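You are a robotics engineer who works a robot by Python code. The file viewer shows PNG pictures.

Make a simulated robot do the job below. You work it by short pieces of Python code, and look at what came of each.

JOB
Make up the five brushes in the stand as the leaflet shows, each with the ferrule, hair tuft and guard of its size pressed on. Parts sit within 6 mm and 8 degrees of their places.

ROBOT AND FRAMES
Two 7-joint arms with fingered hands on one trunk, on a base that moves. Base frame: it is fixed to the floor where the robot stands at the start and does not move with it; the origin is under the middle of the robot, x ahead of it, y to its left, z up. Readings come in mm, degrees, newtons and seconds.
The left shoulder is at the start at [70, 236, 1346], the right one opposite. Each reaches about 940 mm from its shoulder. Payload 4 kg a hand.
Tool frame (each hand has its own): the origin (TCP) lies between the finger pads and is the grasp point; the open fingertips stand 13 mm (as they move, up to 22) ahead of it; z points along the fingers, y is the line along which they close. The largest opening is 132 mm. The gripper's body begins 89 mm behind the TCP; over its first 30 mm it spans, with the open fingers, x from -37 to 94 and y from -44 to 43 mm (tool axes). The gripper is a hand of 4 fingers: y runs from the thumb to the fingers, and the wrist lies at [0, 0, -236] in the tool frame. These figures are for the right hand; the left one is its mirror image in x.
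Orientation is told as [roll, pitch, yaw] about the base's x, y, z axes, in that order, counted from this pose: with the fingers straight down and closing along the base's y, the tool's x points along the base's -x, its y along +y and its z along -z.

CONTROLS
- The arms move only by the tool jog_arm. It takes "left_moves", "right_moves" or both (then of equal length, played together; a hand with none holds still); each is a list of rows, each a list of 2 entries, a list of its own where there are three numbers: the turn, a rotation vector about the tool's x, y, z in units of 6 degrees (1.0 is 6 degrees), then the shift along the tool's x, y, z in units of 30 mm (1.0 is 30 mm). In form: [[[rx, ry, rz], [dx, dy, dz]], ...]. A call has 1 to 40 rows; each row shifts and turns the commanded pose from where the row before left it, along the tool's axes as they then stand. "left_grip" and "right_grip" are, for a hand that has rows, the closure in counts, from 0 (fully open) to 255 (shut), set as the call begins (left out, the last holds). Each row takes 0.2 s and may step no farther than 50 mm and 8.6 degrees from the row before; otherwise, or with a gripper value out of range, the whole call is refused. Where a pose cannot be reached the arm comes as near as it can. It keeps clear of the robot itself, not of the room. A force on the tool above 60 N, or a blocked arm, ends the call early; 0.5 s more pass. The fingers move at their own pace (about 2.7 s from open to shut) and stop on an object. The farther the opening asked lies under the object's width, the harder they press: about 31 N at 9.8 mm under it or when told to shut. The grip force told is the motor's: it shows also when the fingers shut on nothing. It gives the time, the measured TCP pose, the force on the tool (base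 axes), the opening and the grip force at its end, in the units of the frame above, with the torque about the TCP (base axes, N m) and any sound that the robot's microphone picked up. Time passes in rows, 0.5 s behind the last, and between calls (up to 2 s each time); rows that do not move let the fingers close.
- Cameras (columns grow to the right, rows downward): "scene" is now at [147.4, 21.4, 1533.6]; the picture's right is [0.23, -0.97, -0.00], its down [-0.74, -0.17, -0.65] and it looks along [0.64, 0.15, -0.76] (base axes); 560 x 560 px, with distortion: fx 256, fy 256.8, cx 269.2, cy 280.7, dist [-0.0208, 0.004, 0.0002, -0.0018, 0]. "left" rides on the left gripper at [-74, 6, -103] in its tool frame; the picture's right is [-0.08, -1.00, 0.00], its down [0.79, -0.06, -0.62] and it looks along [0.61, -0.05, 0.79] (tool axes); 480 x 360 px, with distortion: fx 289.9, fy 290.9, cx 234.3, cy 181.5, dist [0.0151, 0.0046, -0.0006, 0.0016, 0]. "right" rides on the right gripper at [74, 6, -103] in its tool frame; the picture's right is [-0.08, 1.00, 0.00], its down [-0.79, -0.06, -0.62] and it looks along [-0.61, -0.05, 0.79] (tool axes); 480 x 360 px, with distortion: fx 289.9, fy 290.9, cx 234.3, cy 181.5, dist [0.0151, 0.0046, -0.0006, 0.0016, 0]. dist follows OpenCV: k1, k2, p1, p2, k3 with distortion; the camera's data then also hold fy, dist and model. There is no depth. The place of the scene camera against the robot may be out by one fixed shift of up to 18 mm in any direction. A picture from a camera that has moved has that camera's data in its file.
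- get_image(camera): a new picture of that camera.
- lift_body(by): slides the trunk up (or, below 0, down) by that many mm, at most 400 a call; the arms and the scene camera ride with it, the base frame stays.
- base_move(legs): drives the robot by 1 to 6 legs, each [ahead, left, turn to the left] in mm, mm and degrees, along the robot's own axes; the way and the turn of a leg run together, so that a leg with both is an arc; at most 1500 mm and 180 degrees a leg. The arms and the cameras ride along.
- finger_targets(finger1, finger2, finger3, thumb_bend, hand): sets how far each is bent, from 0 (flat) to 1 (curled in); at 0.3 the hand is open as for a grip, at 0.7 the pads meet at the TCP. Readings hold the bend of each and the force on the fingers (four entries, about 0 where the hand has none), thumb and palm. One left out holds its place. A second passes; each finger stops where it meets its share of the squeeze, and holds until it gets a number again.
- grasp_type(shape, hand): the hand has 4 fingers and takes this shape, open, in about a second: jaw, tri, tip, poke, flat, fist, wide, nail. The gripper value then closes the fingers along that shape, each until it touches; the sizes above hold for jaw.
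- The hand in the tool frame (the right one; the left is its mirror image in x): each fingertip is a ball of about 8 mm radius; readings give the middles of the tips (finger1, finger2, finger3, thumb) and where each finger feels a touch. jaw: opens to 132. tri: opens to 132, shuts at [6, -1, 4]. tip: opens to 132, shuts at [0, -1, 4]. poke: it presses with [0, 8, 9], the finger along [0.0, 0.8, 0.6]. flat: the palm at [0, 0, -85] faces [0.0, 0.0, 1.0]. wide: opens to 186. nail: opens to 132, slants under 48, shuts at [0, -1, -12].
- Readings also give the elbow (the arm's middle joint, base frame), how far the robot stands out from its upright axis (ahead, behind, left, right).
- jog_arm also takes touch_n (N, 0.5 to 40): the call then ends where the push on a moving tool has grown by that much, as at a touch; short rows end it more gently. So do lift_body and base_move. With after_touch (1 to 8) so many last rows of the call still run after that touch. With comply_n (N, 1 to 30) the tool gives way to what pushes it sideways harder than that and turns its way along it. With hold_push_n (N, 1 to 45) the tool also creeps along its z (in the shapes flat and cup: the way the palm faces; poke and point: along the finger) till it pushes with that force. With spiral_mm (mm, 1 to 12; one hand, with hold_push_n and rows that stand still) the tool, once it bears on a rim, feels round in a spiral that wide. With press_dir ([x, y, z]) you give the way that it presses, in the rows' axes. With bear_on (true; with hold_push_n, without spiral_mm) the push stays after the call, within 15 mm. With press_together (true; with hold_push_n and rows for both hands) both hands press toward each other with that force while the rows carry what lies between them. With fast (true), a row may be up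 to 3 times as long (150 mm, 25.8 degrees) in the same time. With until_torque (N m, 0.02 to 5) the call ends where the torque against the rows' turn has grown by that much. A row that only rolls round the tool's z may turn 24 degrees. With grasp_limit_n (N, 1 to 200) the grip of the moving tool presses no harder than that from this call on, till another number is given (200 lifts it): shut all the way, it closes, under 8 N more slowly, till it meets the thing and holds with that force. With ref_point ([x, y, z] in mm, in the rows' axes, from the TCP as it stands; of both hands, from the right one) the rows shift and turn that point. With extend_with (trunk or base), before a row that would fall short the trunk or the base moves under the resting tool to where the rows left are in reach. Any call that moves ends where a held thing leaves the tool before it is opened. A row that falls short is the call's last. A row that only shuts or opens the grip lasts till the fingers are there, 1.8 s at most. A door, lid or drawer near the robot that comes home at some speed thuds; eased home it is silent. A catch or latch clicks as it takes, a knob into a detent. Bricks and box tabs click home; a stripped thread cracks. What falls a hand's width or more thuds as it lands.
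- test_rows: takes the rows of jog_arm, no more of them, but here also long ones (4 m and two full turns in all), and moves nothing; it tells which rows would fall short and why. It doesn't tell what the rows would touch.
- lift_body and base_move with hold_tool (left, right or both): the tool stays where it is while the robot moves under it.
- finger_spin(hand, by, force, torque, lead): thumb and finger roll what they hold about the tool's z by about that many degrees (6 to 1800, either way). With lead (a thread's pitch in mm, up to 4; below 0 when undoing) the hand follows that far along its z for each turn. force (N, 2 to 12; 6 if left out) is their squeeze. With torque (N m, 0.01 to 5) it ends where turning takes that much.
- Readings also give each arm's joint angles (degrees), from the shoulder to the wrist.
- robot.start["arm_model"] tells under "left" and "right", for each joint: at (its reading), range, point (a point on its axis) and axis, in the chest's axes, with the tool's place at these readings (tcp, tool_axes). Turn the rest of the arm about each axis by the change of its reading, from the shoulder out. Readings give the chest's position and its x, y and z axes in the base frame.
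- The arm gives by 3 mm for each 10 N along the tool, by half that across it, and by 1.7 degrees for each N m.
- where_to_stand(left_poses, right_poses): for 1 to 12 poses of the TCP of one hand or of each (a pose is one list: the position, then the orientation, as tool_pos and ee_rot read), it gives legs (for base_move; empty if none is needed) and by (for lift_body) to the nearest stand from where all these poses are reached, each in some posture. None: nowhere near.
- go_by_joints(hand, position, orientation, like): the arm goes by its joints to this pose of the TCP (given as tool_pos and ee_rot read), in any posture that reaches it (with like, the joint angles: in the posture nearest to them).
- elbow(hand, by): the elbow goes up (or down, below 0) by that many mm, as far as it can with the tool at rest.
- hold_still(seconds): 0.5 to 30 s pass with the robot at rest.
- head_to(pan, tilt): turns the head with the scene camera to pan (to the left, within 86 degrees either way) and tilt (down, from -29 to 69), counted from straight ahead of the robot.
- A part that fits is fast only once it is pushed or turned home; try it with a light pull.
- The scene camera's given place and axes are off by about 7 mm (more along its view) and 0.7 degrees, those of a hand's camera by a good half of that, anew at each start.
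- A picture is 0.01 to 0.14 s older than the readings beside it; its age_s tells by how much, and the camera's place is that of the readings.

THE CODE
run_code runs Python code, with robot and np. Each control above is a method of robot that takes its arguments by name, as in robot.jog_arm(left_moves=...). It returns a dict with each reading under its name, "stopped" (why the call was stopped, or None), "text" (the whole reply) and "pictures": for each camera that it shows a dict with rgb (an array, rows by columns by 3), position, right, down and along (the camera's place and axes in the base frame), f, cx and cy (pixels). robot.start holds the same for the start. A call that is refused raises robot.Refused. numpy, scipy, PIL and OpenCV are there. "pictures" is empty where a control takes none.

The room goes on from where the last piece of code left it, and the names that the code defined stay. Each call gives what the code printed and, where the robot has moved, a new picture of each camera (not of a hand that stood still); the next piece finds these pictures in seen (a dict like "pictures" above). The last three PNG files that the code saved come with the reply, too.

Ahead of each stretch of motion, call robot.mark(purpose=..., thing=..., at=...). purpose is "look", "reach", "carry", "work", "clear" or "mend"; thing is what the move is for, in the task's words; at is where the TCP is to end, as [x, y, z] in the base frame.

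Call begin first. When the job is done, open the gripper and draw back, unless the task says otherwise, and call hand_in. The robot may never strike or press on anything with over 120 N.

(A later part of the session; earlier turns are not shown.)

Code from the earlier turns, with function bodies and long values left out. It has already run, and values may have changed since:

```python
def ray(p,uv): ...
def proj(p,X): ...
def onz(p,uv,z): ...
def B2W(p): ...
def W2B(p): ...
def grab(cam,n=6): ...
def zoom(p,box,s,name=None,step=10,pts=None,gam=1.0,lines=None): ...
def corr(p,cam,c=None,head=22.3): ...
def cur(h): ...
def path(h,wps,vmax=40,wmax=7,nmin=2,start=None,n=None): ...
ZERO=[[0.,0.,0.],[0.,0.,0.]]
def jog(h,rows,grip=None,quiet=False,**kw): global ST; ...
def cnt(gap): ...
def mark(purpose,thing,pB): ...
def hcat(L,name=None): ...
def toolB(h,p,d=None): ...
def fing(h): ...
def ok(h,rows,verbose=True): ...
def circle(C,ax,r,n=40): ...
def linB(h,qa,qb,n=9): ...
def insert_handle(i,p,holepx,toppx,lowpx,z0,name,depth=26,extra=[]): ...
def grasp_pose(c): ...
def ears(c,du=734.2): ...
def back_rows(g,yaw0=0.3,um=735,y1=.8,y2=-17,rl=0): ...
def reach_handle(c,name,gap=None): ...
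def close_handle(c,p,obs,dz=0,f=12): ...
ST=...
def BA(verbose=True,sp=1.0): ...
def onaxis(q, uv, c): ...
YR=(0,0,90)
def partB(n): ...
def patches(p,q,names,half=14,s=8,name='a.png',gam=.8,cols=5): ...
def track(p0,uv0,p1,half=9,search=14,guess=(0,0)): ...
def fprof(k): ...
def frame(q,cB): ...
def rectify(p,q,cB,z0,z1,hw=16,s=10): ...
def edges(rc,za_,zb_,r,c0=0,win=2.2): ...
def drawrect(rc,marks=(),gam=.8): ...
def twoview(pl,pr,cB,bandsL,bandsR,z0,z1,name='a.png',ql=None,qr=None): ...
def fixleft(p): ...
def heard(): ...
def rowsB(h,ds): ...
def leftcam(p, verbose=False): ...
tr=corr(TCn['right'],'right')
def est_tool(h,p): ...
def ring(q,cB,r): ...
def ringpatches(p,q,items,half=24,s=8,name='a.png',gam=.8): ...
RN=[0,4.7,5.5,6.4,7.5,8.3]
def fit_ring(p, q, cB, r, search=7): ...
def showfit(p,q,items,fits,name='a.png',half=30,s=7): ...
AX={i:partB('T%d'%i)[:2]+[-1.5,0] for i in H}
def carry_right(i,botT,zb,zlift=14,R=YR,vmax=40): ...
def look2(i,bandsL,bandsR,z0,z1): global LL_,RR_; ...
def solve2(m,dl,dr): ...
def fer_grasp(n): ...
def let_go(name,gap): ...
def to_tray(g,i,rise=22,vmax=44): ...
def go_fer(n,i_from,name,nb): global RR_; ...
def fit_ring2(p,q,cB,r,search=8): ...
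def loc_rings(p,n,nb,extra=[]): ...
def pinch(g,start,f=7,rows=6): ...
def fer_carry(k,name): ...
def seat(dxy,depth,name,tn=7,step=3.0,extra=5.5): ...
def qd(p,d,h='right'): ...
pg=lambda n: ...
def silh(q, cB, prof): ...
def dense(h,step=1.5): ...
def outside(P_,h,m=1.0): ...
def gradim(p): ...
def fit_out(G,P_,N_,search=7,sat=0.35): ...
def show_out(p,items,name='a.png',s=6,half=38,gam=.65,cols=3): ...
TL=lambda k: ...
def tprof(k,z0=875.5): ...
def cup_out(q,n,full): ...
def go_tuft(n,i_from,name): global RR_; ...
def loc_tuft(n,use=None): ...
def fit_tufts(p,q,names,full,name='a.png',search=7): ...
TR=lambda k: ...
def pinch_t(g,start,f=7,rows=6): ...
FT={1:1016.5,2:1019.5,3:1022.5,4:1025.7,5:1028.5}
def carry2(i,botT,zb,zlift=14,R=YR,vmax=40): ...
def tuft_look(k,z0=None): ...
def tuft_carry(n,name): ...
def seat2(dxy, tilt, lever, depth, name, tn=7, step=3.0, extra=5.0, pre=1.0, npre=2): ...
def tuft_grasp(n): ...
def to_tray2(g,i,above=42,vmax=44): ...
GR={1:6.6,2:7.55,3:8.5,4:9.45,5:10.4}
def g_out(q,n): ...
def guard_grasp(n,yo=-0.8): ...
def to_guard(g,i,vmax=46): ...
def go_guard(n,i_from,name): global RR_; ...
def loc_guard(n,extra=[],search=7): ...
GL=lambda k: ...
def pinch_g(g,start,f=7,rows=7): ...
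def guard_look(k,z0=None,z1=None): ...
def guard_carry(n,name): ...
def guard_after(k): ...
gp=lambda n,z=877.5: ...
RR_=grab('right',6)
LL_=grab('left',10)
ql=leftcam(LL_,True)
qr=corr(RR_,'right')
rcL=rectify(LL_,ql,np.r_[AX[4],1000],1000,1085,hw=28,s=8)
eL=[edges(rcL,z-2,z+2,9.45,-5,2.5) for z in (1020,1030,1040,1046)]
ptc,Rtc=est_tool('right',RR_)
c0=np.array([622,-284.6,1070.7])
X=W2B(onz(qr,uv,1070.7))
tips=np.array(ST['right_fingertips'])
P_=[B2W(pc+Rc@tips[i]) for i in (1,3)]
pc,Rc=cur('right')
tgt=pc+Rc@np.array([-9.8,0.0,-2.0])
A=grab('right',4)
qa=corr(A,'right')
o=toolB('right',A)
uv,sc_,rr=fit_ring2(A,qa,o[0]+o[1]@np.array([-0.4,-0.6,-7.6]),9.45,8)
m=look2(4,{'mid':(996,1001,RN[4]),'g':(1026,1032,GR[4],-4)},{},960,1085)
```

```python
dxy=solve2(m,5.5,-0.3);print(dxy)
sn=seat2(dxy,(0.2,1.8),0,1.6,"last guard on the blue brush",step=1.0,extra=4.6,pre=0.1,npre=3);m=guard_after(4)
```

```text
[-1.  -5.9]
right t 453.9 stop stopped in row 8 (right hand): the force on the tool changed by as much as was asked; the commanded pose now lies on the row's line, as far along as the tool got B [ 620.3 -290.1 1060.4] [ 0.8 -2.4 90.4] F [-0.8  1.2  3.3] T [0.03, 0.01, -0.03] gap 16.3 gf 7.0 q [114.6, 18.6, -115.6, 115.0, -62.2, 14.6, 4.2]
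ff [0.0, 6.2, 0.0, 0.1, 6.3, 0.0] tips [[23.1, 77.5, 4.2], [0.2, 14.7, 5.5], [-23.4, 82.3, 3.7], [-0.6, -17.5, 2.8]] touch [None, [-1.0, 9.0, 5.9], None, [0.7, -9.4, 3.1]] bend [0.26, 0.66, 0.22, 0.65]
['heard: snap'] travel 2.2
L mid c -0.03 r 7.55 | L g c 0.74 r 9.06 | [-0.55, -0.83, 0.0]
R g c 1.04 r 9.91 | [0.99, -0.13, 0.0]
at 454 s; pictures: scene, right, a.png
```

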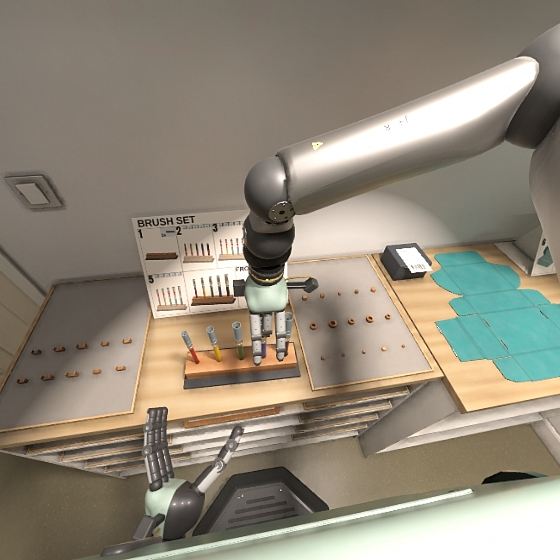

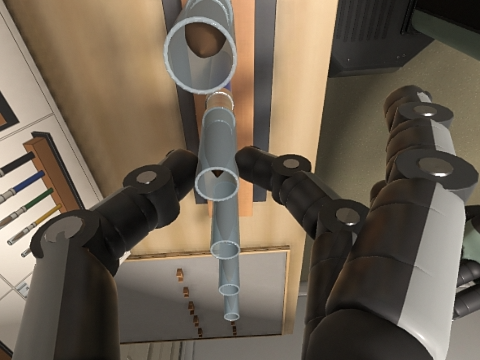

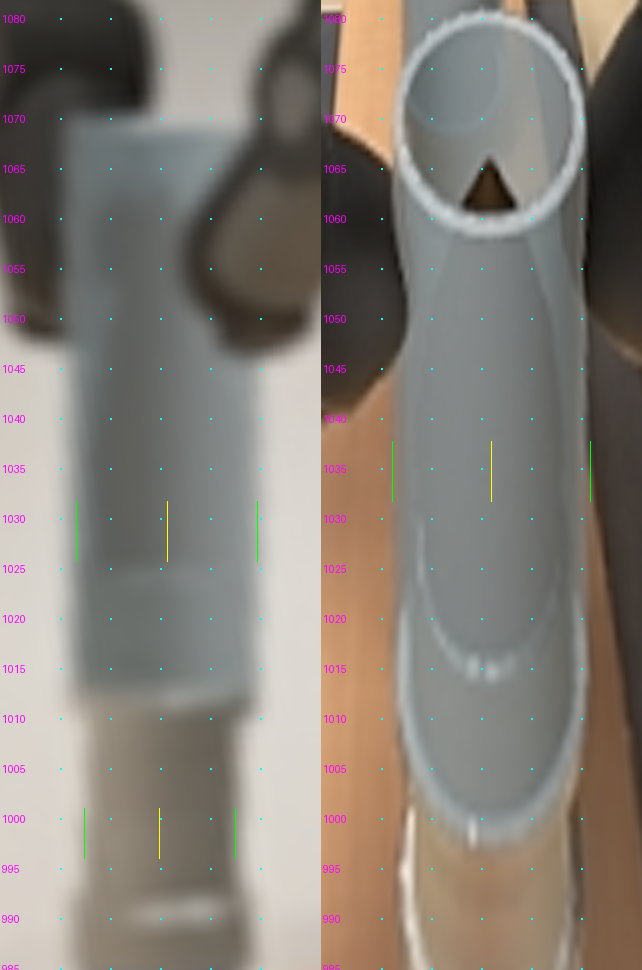

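```python
let_go("guard on the blue brush",38)
p,R=cur('right');end=np.array([585,-430,1165.])
rows=path('right',[(p+[0,0,34],R,1.8),(np.array([610,-325,1135.]),YR),(end,YR)],vmax=40)
if ok('right',rows):
    mark("clear","the five brushes",end);jog('right',rows,grip=cnt(70),grasp_limit_n=200)
robot.hold_still(seconds=1.0)
LL_=grab('left',12);ql=leftcam(LL_,True);S_=grab('scene',8);RR_=grab('right',6)
hcat([drawrect(rectify(LL_,ql,np.r_[AX[i],1000],900,1085,hw=18,s=5)) for i in range(1,6)],'a.png')
zoom(LL_,(20,10,400,300),3,'b.png',step=1000)
zoom(S_,(120,195,450,400),4,'c.png',step=1000);
```

```text
right t 455.7 stop None B [ 620.4 -290.  1060.7] [ 0.8 -2.2 90.5] F [-0.1  0.5  0.2] T [0.0, 0.0, 0.0] gap 38.4 gf 0.2 q [114.7, 18.6, -115.6, 115.0, -62.3, 14.7, 4.2]
right t 457.9 stop None B [ 582.3 -431.2 1162.9] [-0.  -0.5 89.8] F [-0.   0.4 -0.3] T [0.02, -0.03, 0.02] gap 68.8 gf 0.0 q [135.1, 41.5, -118.9, 130.9, -70.4, 26.4, -4.6]
bg shift [-0.13, -0.11] 2
at 459 s; pictures: scene, right, a.png, b.png, c.png
```

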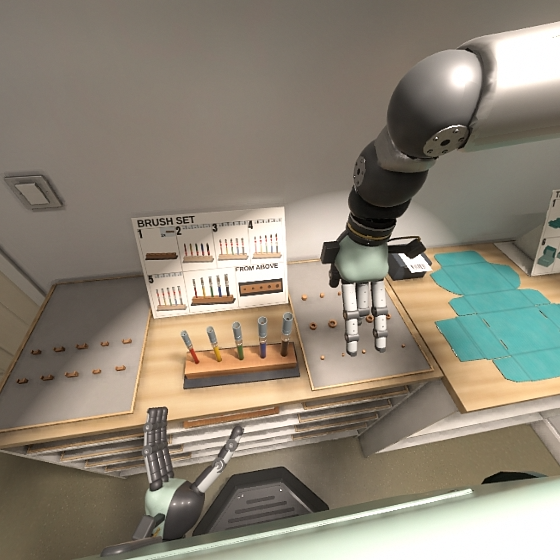

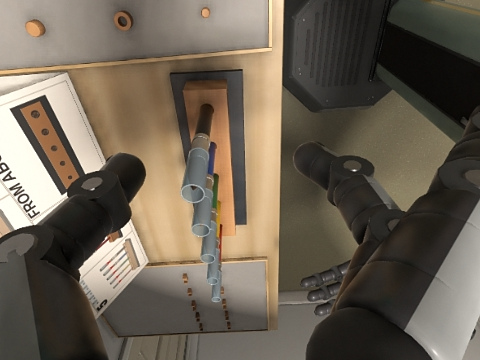

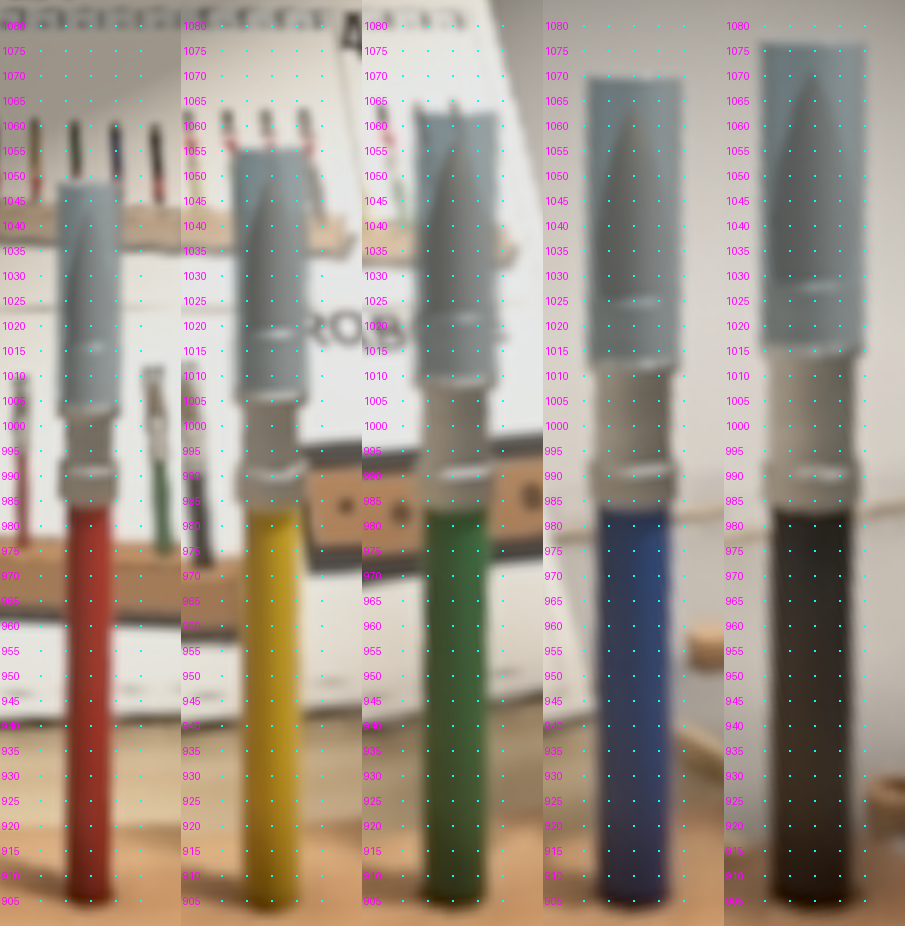

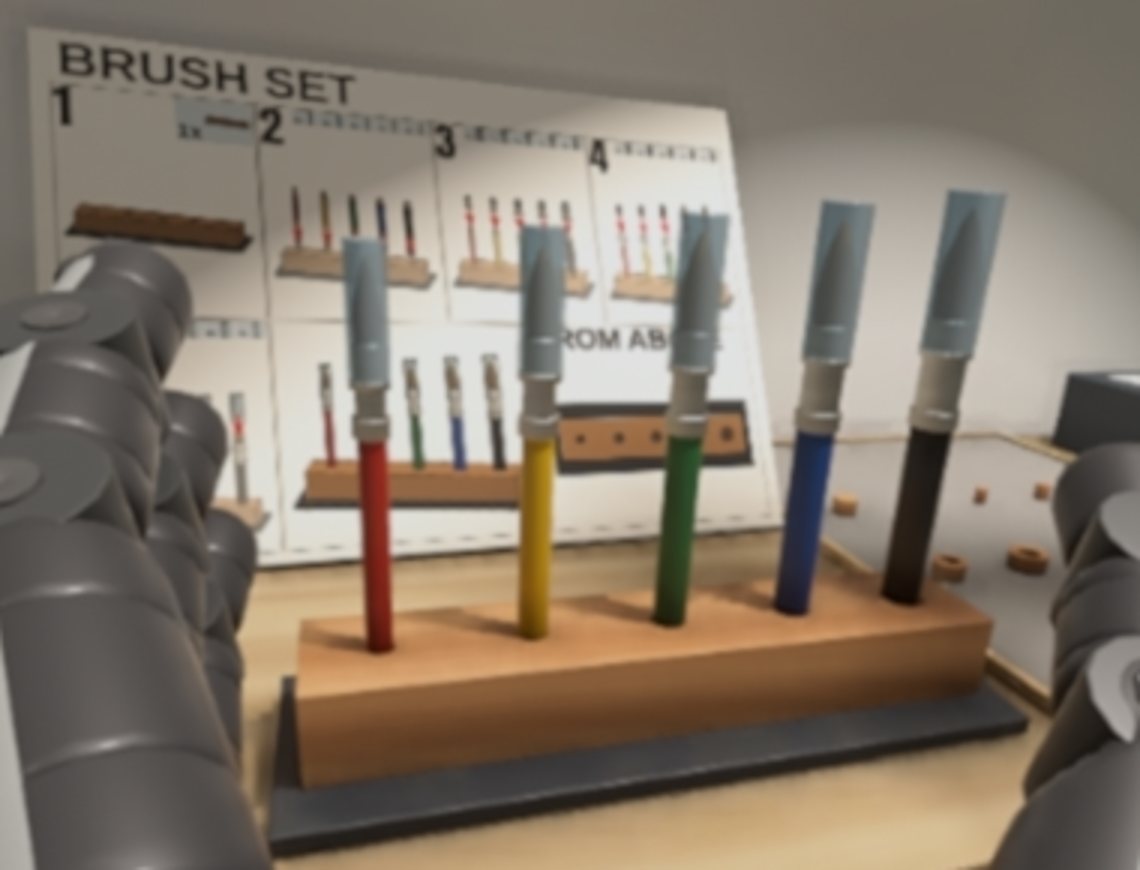

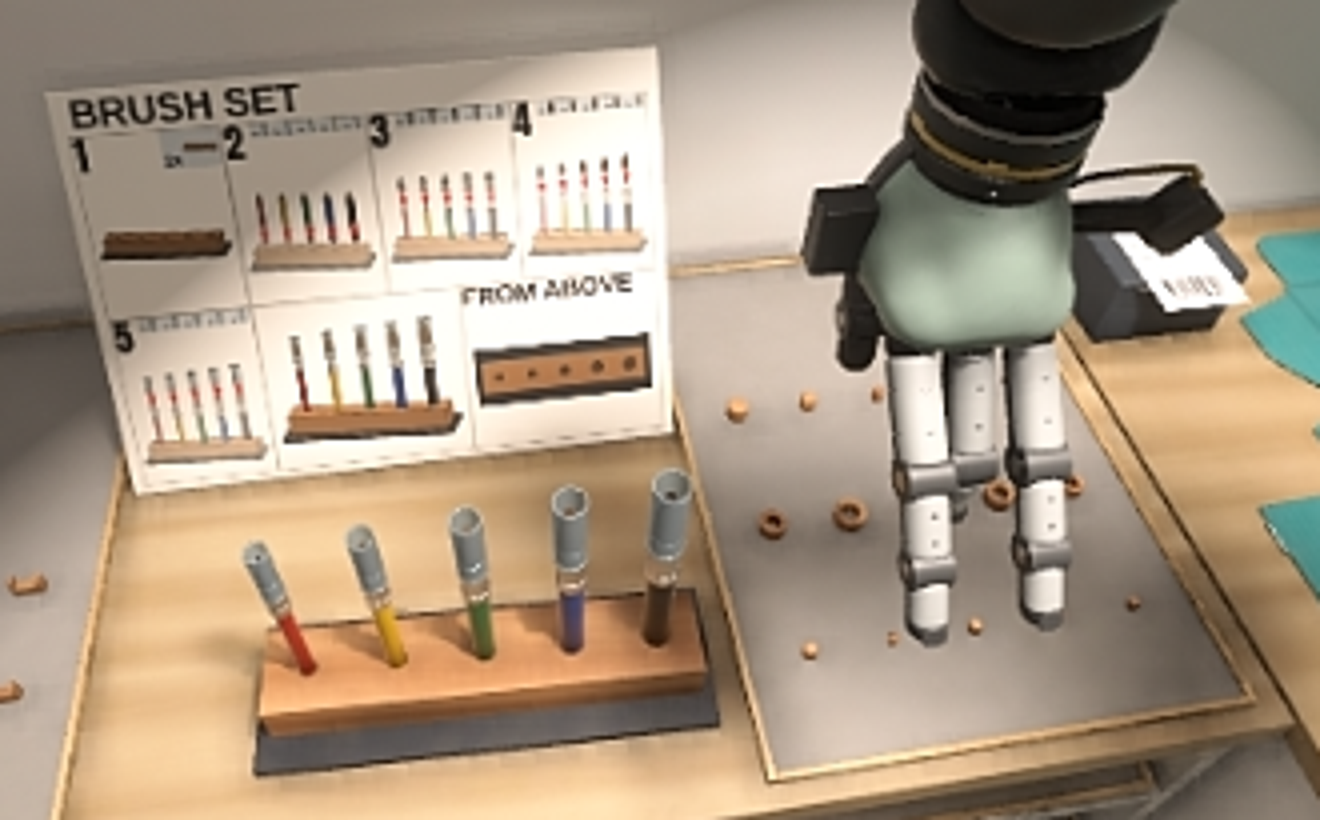

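```python
qr=corr(RR_,'right')
for i in range(1,6):
    top=np.r_[AX[i],FT[i]-12+GL(i)];uv,sc_,rr=fit_ring2(RR_,qr,top,GR[i],6)
    sd=frame(qr,top)[2];X=onz(qr,uv,top[2]);print(i,'top off sideways in the right view %.1f mm'%((X-B2W(top))@sd),sc_)
hcat([drawrect(rectify(RR_,qr,np.r_[AX[i],1000],900,1095,hw=18,s=4)) for i in range(1,6)],'a.png')
```

```text
1 top off sideways in the right view 1.8 mm 0.02
2 top off sideways in the right view 5.4 mm 0.02
3 top off sideways in the right view -0.9 mm 0.06
4 top off sideways in the right view 0.0 mm 0.1
5 top off sideways in the right view -1.0 mm 0.2
at 459 s; pictures: a.png
```

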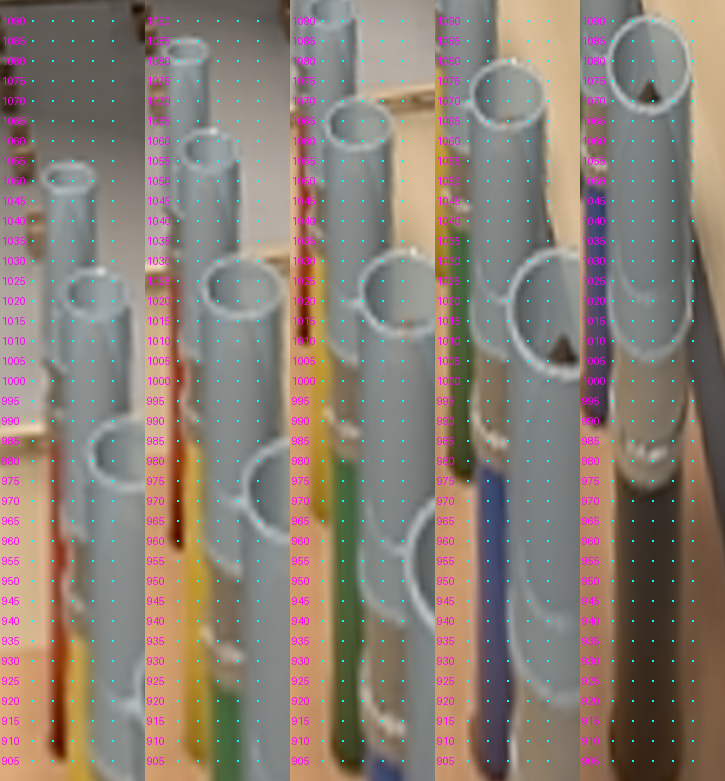

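Request:
hand_in()

```text
Handed in.
```

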